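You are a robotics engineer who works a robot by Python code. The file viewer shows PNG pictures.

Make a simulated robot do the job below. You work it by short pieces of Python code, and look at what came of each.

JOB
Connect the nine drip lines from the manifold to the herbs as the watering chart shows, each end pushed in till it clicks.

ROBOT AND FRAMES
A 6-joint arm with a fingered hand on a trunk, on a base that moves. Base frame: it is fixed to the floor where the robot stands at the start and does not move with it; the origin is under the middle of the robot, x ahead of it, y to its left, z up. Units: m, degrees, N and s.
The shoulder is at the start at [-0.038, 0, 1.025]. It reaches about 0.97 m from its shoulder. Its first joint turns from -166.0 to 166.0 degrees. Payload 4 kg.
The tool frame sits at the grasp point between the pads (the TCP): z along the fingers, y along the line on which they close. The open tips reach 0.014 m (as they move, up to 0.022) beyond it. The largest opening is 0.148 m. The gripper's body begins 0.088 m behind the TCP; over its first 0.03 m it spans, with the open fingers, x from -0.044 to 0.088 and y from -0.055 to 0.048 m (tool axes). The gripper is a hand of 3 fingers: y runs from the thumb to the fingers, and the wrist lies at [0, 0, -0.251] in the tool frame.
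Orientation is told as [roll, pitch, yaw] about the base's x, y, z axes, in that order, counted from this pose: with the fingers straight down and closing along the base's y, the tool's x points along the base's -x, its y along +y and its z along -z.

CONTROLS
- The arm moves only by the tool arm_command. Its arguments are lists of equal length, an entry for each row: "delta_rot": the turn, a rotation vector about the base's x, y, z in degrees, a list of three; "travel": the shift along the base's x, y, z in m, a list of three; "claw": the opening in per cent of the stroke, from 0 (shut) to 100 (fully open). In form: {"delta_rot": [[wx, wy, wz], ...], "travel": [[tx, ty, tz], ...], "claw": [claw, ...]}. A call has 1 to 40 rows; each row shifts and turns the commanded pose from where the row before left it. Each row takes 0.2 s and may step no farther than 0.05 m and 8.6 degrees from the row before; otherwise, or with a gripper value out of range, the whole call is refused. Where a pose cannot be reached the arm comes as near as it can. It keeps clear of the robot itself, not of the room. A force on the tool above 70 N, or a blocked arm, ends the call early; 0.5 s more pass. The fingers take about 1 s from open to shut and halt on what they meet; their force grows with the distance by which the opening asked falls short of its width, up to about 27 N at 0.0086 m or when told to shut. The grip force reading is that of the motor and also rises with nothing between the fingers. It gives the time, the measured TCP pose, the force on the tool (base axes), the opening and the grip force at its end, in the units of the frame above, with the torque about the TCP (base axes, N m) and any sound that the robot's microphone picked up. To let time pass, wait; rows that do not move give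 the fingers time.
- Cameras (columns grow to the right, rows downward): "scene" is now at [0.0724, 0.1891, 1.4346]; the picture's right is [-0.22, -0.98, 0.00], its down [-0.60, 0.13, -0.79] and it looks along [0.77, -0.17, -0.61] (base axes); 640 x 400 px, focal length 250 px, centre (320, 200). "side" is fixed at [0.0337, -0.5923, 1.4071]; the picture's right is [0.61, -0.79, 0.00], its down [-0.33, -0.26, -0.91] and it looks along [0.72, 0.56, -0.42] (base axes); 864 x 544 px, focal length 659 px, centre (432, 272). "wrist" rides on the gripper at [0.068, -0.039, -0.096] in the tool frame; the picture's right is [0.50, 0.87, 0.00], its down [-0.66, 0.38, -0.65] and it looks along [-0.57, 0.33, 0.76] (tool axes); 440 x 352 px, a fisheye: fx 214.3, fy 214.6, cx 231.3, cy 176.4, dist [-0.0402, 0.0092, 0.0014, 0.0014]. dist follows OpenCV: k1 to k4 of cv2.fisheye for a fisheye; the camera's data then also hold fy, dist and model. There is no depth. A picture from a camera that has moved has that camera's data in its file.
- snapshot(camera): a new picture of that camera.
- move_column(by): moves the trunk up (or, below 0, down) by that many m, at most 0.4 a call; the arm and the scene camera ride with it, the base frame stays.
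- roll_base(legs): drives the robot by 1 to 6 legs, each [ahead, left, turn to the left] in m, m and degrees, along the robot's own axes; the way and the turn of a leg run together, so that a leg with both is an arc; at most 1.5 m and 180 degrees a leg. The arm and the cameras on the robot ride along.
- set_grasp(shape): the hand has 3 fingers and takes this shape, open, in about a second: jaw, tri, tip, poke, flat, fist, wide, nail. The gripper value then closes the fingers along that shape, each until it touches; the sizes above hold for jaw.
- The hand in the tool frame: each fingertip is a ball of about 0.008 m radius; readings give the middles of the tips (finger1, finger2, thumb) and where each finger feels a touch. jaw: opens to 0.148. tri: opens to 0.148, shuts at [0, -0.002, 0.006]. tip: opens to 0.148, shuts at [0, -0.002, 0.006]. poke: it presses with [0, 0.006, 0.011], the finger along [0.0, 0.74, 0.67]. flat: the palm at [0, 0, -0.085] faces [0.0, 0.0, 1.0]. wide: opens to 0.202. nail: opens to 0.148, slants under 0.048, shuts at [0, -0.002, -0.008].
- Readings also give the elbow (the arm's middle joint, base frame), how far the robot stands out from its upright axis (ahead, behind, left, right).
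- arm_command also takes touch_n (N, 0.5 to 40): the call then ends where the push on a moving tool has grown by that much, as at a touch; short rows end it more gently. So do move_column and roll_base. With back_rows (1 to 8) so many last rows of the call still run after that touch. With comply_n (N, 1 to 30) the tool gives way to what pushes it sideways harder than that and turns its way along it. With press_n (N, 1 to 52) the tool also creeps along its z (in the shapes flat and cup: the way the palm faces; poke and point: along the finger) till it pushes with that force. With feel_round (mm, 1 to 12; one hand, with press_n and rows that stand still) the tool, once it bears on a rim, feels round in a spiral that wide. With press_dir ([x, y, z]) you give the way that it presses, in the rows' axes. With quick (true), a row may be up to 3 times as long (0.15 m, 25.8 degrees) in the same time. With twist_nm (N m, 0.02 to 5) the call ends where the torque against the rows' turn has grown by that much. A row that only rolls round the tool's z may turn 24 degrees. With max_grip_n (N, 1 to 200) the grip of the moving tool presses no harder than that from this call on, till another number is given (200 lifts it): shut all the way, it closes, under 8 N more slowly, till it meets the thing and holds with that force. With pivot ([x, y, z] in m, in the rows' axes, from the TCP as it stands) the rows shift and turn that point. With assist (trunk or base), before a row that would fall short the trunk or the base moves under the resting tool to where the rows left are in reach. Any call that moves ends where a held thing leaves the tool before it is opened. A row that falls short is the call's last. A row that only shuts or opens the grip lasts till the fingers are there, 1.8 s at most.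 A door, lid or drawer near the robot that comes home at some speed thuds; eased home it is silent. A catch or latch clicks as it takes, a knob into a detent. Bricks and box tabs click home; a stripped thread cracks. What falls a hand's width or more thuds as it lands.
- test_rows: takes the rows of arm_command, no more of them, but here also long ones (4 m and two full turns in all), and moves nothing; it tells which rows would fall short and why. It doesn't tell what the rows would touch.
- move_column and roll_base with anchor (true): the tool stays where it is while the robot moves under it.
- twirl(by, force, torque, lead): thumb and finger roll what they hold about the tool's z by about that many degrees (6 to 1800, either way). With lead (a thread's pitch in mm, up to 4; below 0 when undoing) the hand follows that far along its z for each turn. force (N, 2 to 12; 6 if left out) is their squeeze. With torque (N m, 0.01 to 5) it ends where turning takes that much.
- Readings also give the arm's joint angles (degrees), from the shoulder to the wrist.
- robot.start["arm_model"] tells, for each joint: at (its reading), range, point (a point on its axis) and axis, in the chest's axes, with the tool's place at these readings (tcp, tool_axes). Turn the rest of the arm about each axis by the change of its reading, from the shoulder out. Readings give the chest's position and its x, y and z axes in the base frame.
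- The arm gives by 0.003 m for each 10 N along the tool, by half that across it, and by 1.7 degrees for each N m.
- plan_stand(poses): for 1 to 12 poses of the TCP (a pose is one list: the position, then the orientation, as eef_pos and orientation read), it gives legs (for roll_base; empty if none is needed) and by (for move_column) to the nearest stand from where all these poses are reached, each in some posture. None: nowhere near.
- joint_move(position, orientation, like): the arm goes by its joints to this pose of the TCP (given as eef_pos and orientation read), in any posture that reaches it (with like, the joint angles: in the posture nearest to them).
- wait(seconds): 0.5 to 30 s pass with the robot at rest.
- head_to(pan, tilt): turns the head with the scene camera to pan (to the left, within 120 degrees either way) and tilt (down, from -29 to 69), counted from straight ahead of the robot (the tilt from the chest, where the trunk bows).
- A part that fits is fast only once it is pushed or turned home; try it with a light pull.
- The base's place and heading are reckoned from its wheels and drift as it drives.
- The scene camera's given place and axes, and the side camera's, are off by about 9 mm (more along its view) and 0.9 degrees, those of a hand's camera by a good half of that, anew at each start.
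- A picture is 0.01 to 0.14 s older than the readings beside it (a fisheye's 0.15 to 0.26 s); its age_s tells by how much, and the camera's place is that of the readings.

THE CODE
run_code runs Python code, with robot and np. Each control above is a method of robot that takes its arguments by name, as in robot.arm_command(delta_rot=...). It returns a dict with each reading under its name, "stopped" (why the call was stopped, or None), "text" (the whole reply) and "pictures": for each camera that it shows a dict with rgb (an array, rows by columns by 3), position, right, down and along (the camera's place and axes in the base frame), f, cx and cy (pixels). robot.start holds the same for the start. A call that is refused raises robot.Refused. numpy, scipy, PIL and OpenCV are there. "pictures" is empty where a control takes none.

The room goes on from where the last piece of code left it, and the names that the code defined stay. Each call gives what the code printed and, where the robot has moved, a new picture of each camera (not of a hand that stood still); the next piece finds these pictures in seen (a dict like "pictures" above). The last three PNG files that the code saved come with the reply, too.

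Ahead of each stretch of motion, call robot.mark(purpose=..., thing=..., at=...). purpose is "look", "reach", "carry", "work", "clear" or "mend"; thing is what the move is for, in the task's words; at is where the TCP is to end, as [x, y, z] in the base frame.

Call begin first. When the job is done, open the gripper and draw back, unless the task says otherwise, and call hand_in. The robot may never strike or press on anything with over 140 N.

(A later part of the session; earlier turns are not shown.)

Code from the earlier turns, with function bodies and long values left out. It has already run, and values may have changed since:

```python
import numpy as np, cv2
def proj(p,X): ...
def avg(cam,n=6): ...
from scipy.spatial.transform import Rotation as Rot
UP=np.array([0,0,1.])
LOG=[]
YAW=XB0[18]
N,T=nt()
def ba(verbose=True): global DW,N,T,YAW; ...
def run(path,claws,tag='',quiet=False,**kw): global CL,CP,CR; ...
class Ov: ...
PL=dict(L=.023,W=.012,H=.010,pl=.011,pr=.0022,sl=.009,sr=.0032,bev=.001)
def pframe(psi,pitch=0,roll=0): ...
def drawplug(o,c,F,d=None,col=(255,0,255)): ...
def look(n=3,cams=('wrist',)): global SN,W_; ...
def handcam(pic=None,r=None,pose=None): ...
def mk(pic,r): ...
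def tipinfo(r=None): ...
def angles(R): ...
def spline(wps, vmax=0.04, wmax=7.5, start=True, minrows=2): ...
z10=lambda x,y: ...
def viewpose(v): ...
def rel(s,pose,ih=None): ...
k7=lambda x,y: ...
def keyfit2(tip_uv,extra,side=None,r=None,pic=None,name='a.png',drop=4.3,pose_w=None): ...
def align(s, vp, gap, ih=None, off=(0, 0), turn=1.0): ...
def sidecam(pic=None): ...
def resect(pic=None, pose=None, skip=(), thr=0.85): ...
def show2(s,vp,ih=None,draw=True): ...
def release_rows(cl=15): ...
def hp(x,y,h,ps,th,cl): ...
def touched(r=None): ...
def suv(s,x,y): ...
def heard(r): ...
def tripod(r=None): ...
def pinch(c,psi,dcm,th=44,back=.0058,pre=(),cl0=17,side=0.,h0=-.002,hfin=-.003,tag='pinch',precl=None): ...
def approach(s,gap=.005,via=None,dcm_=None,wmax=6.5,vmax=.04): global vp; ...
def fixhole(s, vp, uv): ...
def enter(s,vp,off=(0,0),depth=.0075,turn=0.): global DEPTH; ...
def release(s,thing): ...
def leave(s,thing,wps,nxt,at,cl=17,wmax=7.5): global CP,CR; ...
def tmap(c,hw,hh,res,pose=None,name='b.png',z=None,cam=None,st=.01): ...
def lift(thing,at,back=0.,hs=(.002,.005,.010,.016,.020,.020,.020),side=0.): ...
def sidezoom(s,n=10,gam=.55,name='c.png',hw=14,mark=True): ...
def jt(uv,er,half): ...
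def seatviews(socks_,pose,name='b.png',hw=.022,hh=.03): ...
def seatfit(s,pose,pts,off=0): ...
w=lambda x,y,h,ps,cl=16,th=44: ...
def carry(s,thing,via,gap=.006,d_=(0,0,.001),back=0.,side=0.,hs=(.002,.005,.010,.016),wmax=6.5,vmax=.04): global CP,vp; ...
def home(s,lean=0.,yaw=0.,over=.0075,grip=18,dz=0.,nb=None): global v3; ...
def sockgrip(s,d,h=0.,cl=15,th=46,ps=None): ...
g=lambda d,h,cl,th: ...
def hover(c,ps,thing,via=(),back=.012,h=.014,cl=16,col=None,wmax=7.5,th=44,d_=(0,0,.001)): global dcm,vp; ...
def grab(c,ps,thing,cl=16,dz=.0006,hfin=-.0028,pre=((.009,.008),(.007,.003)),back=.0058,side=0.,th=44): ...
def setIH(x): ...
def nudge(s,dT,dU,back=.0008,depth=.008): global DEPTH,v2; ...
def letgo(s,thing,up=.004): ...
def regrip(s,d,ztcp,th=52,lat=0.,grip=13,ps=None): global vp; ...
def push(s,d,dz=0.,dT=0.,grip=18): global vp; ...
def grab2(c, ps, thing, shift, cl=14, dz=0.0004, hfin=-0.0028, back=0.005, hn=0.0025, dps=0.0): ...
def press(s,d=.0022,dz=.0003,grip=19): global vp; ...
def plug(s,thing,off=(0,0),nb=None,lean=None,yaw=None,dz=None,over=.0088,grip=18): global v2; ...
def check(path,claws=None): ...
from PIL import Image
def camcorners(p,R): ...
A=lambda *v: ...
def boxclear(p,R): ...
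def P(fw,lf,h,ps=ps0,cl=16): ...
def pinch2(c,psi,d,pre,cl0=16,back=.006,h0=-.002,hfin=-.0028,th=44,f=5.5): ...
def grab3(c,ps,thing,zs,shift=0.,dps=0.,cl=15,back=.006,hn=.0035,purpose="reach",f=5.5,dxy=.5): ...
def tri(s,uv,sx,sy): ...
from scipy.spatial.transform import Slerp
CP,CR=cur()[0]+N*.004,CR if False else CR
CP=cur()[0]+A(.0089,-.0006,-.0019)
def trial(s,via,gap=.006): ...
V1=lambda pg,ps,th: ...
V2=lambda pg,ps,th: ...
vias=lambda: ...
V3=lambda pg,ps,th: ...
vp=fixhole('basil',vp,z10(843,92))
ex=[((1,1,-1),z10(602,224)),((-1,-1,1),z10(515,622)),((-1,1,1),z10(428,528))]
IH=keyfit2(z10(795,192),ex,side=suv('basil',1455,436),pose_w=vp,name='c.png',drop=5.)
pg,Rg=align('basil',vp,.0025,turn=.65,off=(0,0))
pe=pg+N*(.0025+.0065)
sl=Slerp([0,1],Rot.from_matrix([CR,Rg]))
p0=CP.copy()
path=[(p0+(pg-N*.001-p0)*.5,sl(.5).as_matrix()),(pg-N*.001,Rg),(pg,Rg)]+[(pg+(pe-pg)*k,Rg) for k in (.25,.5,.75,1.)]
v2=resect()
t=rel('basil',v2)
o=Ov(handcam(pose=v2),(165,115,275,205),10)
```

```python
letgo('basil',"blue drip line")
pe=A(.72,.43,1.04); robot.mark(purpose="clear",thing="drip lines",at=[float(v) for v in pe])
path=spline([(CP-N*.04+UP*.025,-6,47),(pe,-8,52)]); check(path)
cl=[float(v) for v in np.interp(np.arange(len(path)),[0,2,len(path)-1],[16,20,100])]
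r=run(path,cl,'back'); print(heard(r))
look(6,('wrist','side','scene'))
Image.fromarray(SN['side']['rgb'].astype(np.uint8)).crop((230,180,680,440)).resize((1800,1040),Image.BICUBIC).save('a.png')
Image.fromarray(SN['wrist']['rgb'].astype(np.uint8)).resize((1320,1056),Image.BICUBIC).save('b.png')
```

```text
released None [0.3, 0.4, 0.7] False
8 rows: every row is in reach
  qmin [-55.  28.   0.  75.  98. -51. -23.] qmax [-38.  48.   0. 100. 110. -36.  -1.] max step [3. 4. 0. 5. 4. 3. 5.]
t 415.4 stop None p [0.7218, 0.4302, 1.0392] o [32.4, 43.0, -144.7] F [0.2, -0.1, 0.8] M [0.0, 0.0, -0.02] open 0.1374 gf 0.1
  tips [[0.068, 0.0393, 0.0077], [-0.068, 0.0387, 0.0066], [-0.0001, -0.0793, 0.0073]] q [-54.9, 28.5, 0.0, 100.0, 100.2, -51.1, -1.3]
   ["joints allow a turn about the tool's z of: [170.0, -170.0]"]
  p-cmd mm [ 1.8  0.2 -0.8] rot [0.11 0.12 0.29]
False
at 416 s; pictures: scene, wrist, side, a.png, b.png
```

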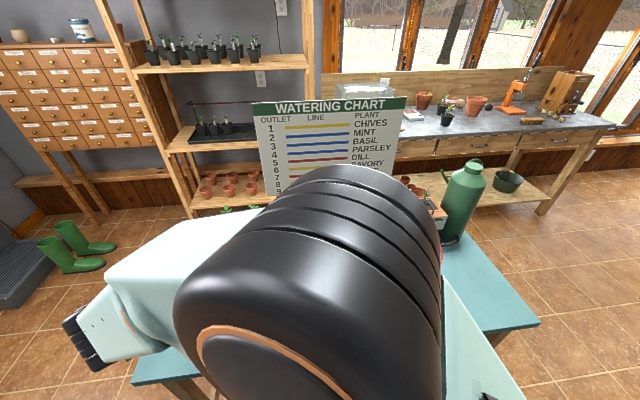

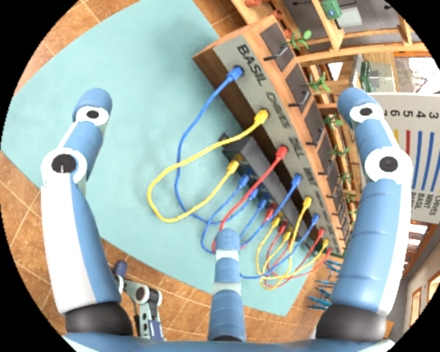

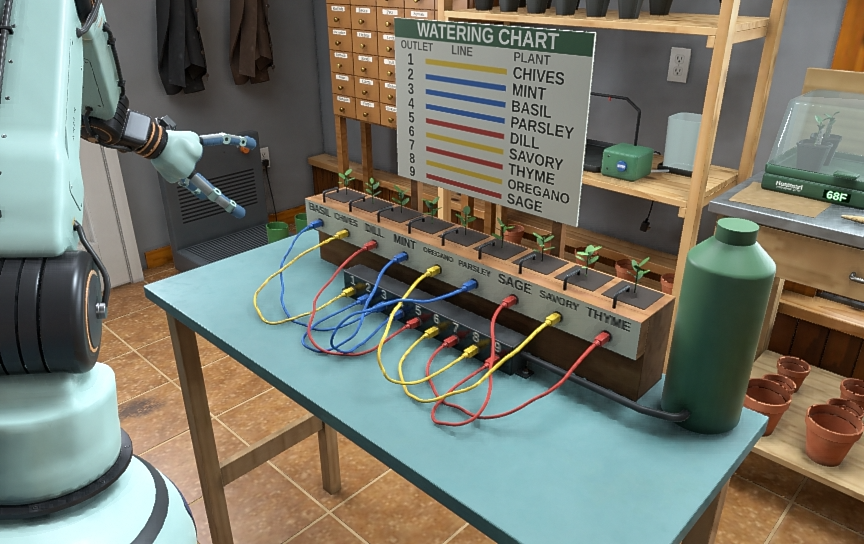

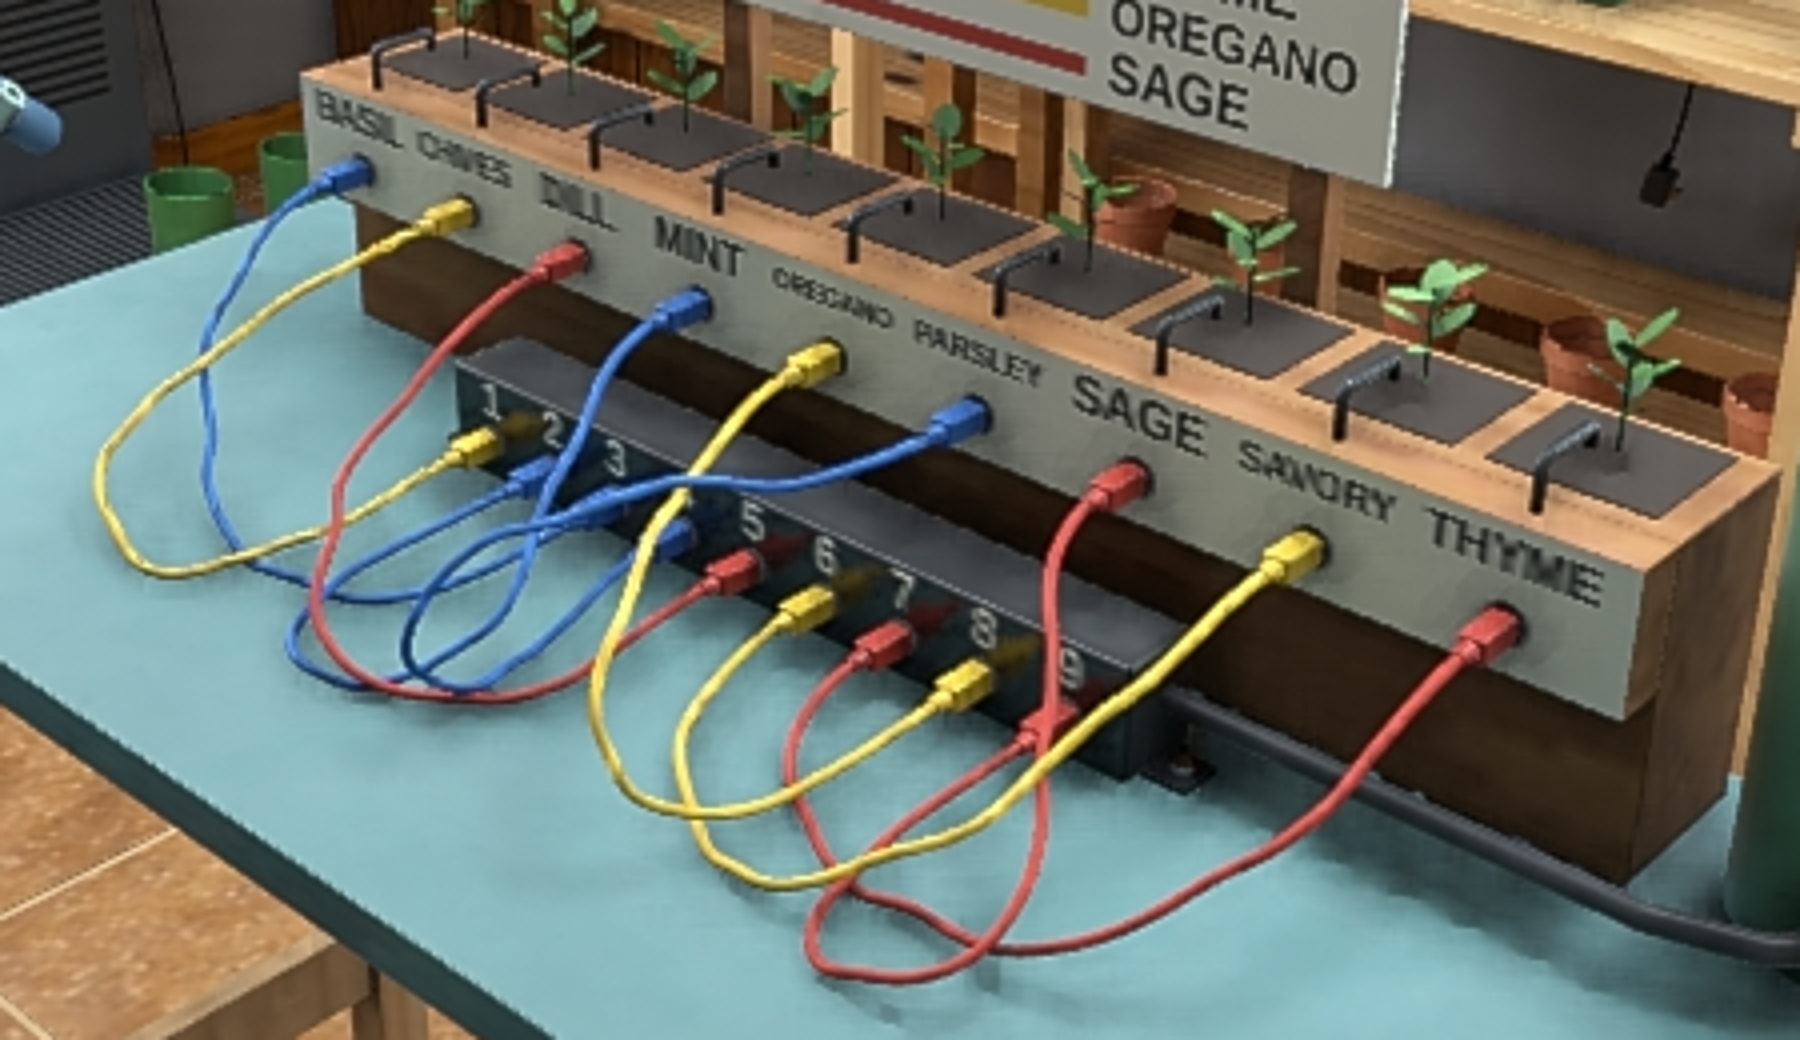

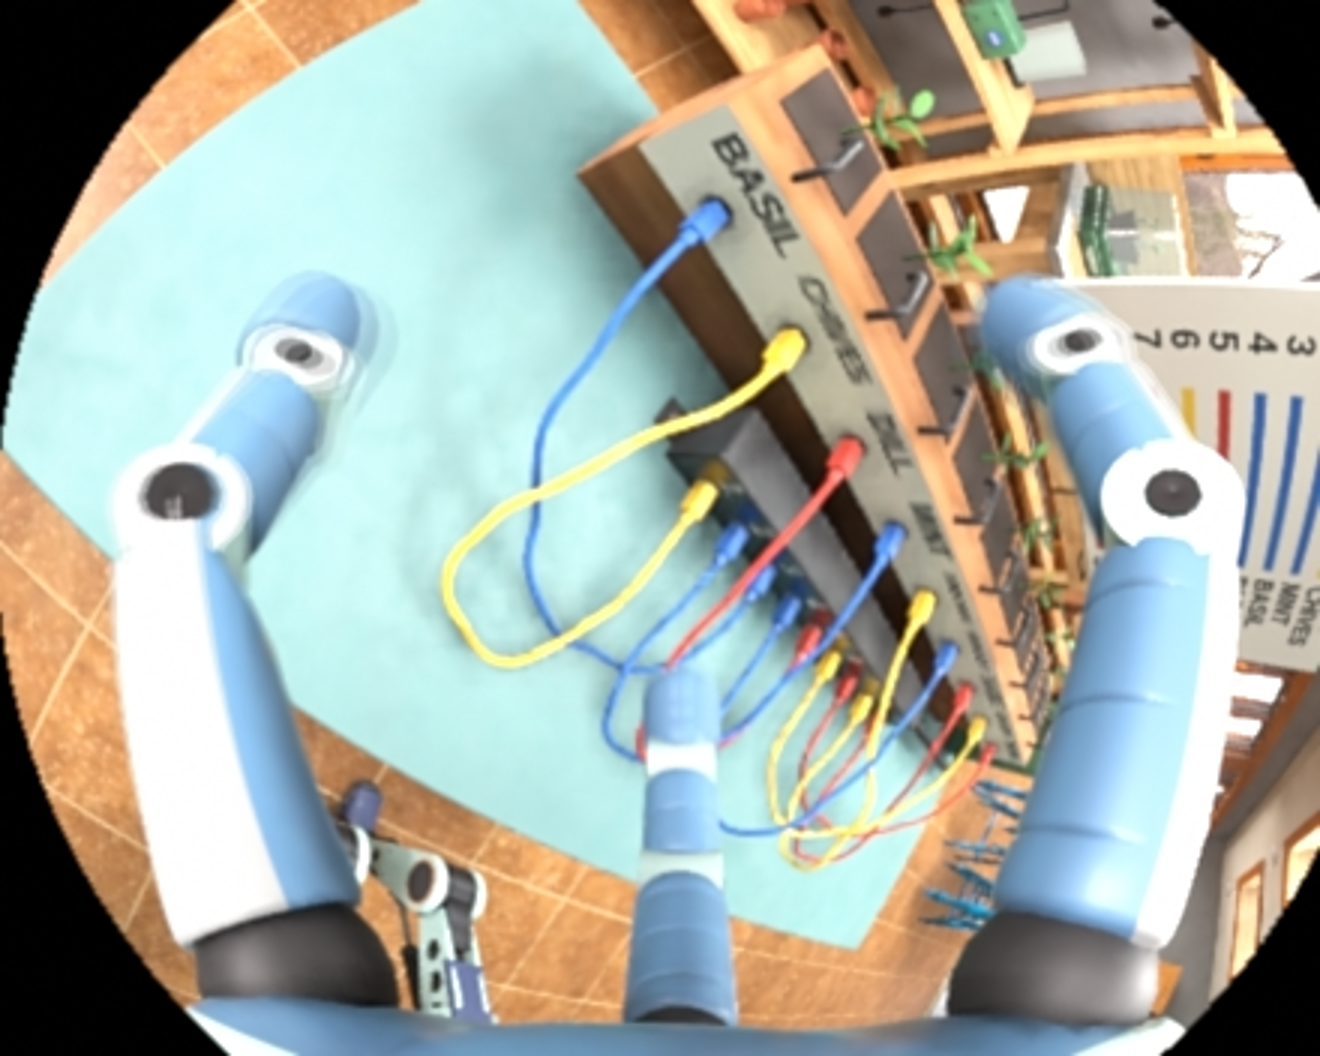

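```python
cs=sidecam(avg('side',12)); tiles=[]
keys=['o%d'%i for i in range(1,10)]+['basil','chives','dill','mint','oreg','pars','sage','savory','thyme']
for s in keys:
    cc=DW[s]-N*(PL['L']/2); u=proj(cs,cc).astype(int); o=Ov(cs,(u[0]-15,u[1]-13,u[0]+15,u[1]+13),10); drawplug(o,cc,pframe(YAW))
    im=np.ascontiguousarray(o.im); cv2.putText(im,s,(5,22),cv2.FONT_HERSHEY_SIMPLEX,.7,(255,255,255),2); tiles.append(im)
Image.fromarray(np.vstack([np.hstack(tiles[i:i+6]) for i in (0,6,12)])).save('a.png')
print([t for t,r in LOG if 'heard' in r['text']].__len__(), [l for t,r in LOG for l in r['text'].split('\n') if l.startswith('heard')])
```

```text
18 ['heard: snap', 'heard: snap', 'heard: snap', 'heard: snap', 'heard: snap', 'heard: snap', 'heard: snap', 'heard: snap', 'heard: snap', 'heard: snap', 'heard: snap', 'heard: snap', 'heard: snap', 'heard: snap', 'heard: snap', 'heard: snap', 'heard: snap', 'heard: snap']
at 416 s; pictures: a.png
```

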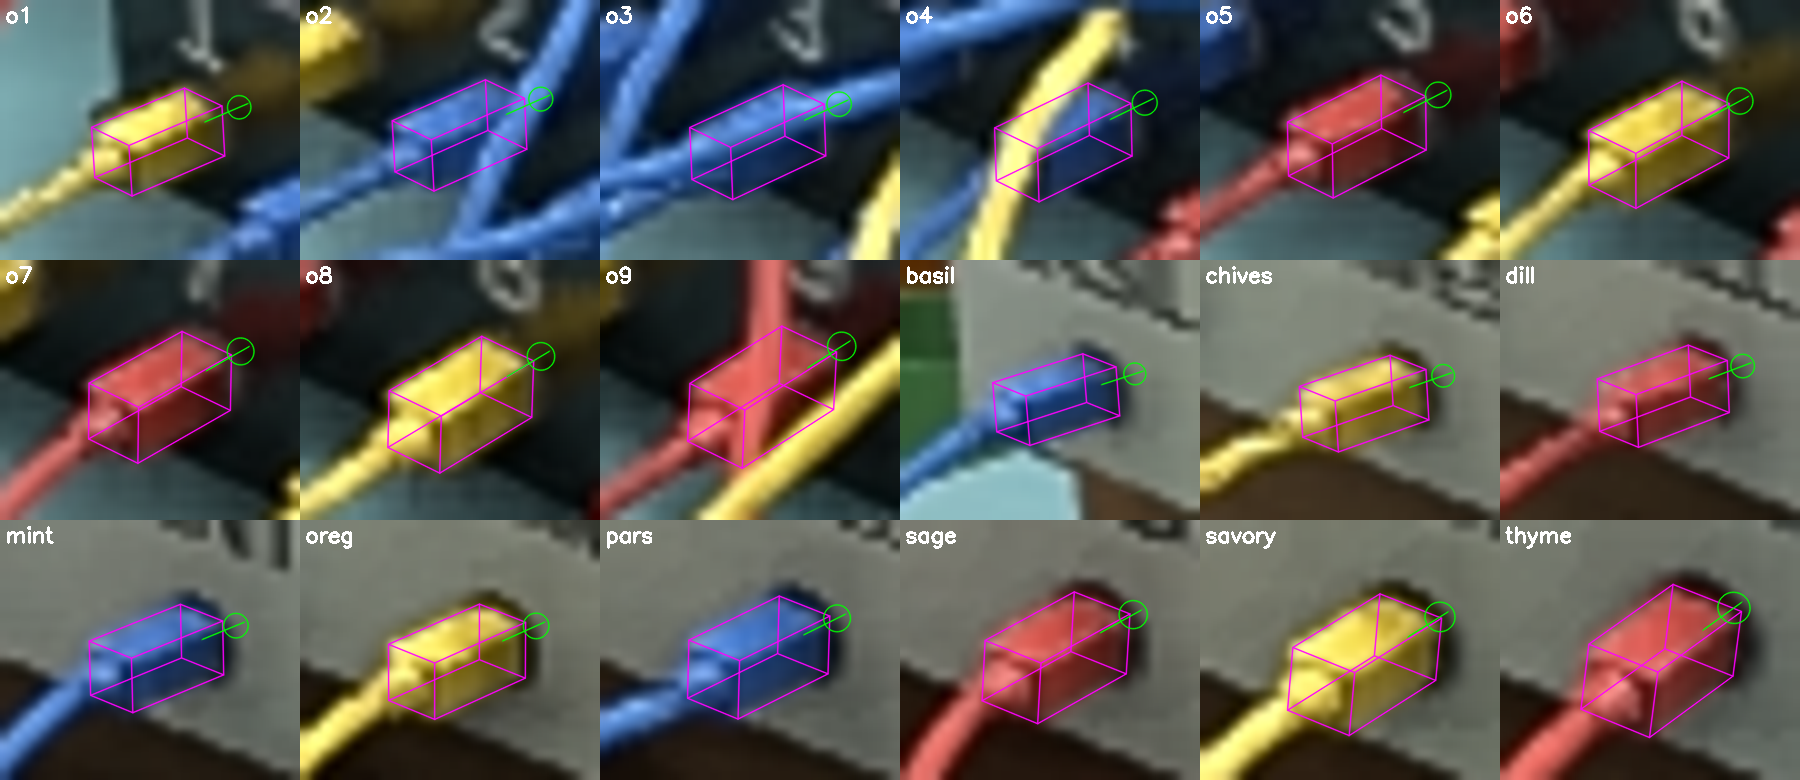

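Request:
hand_in()

```text
Handed in.
```

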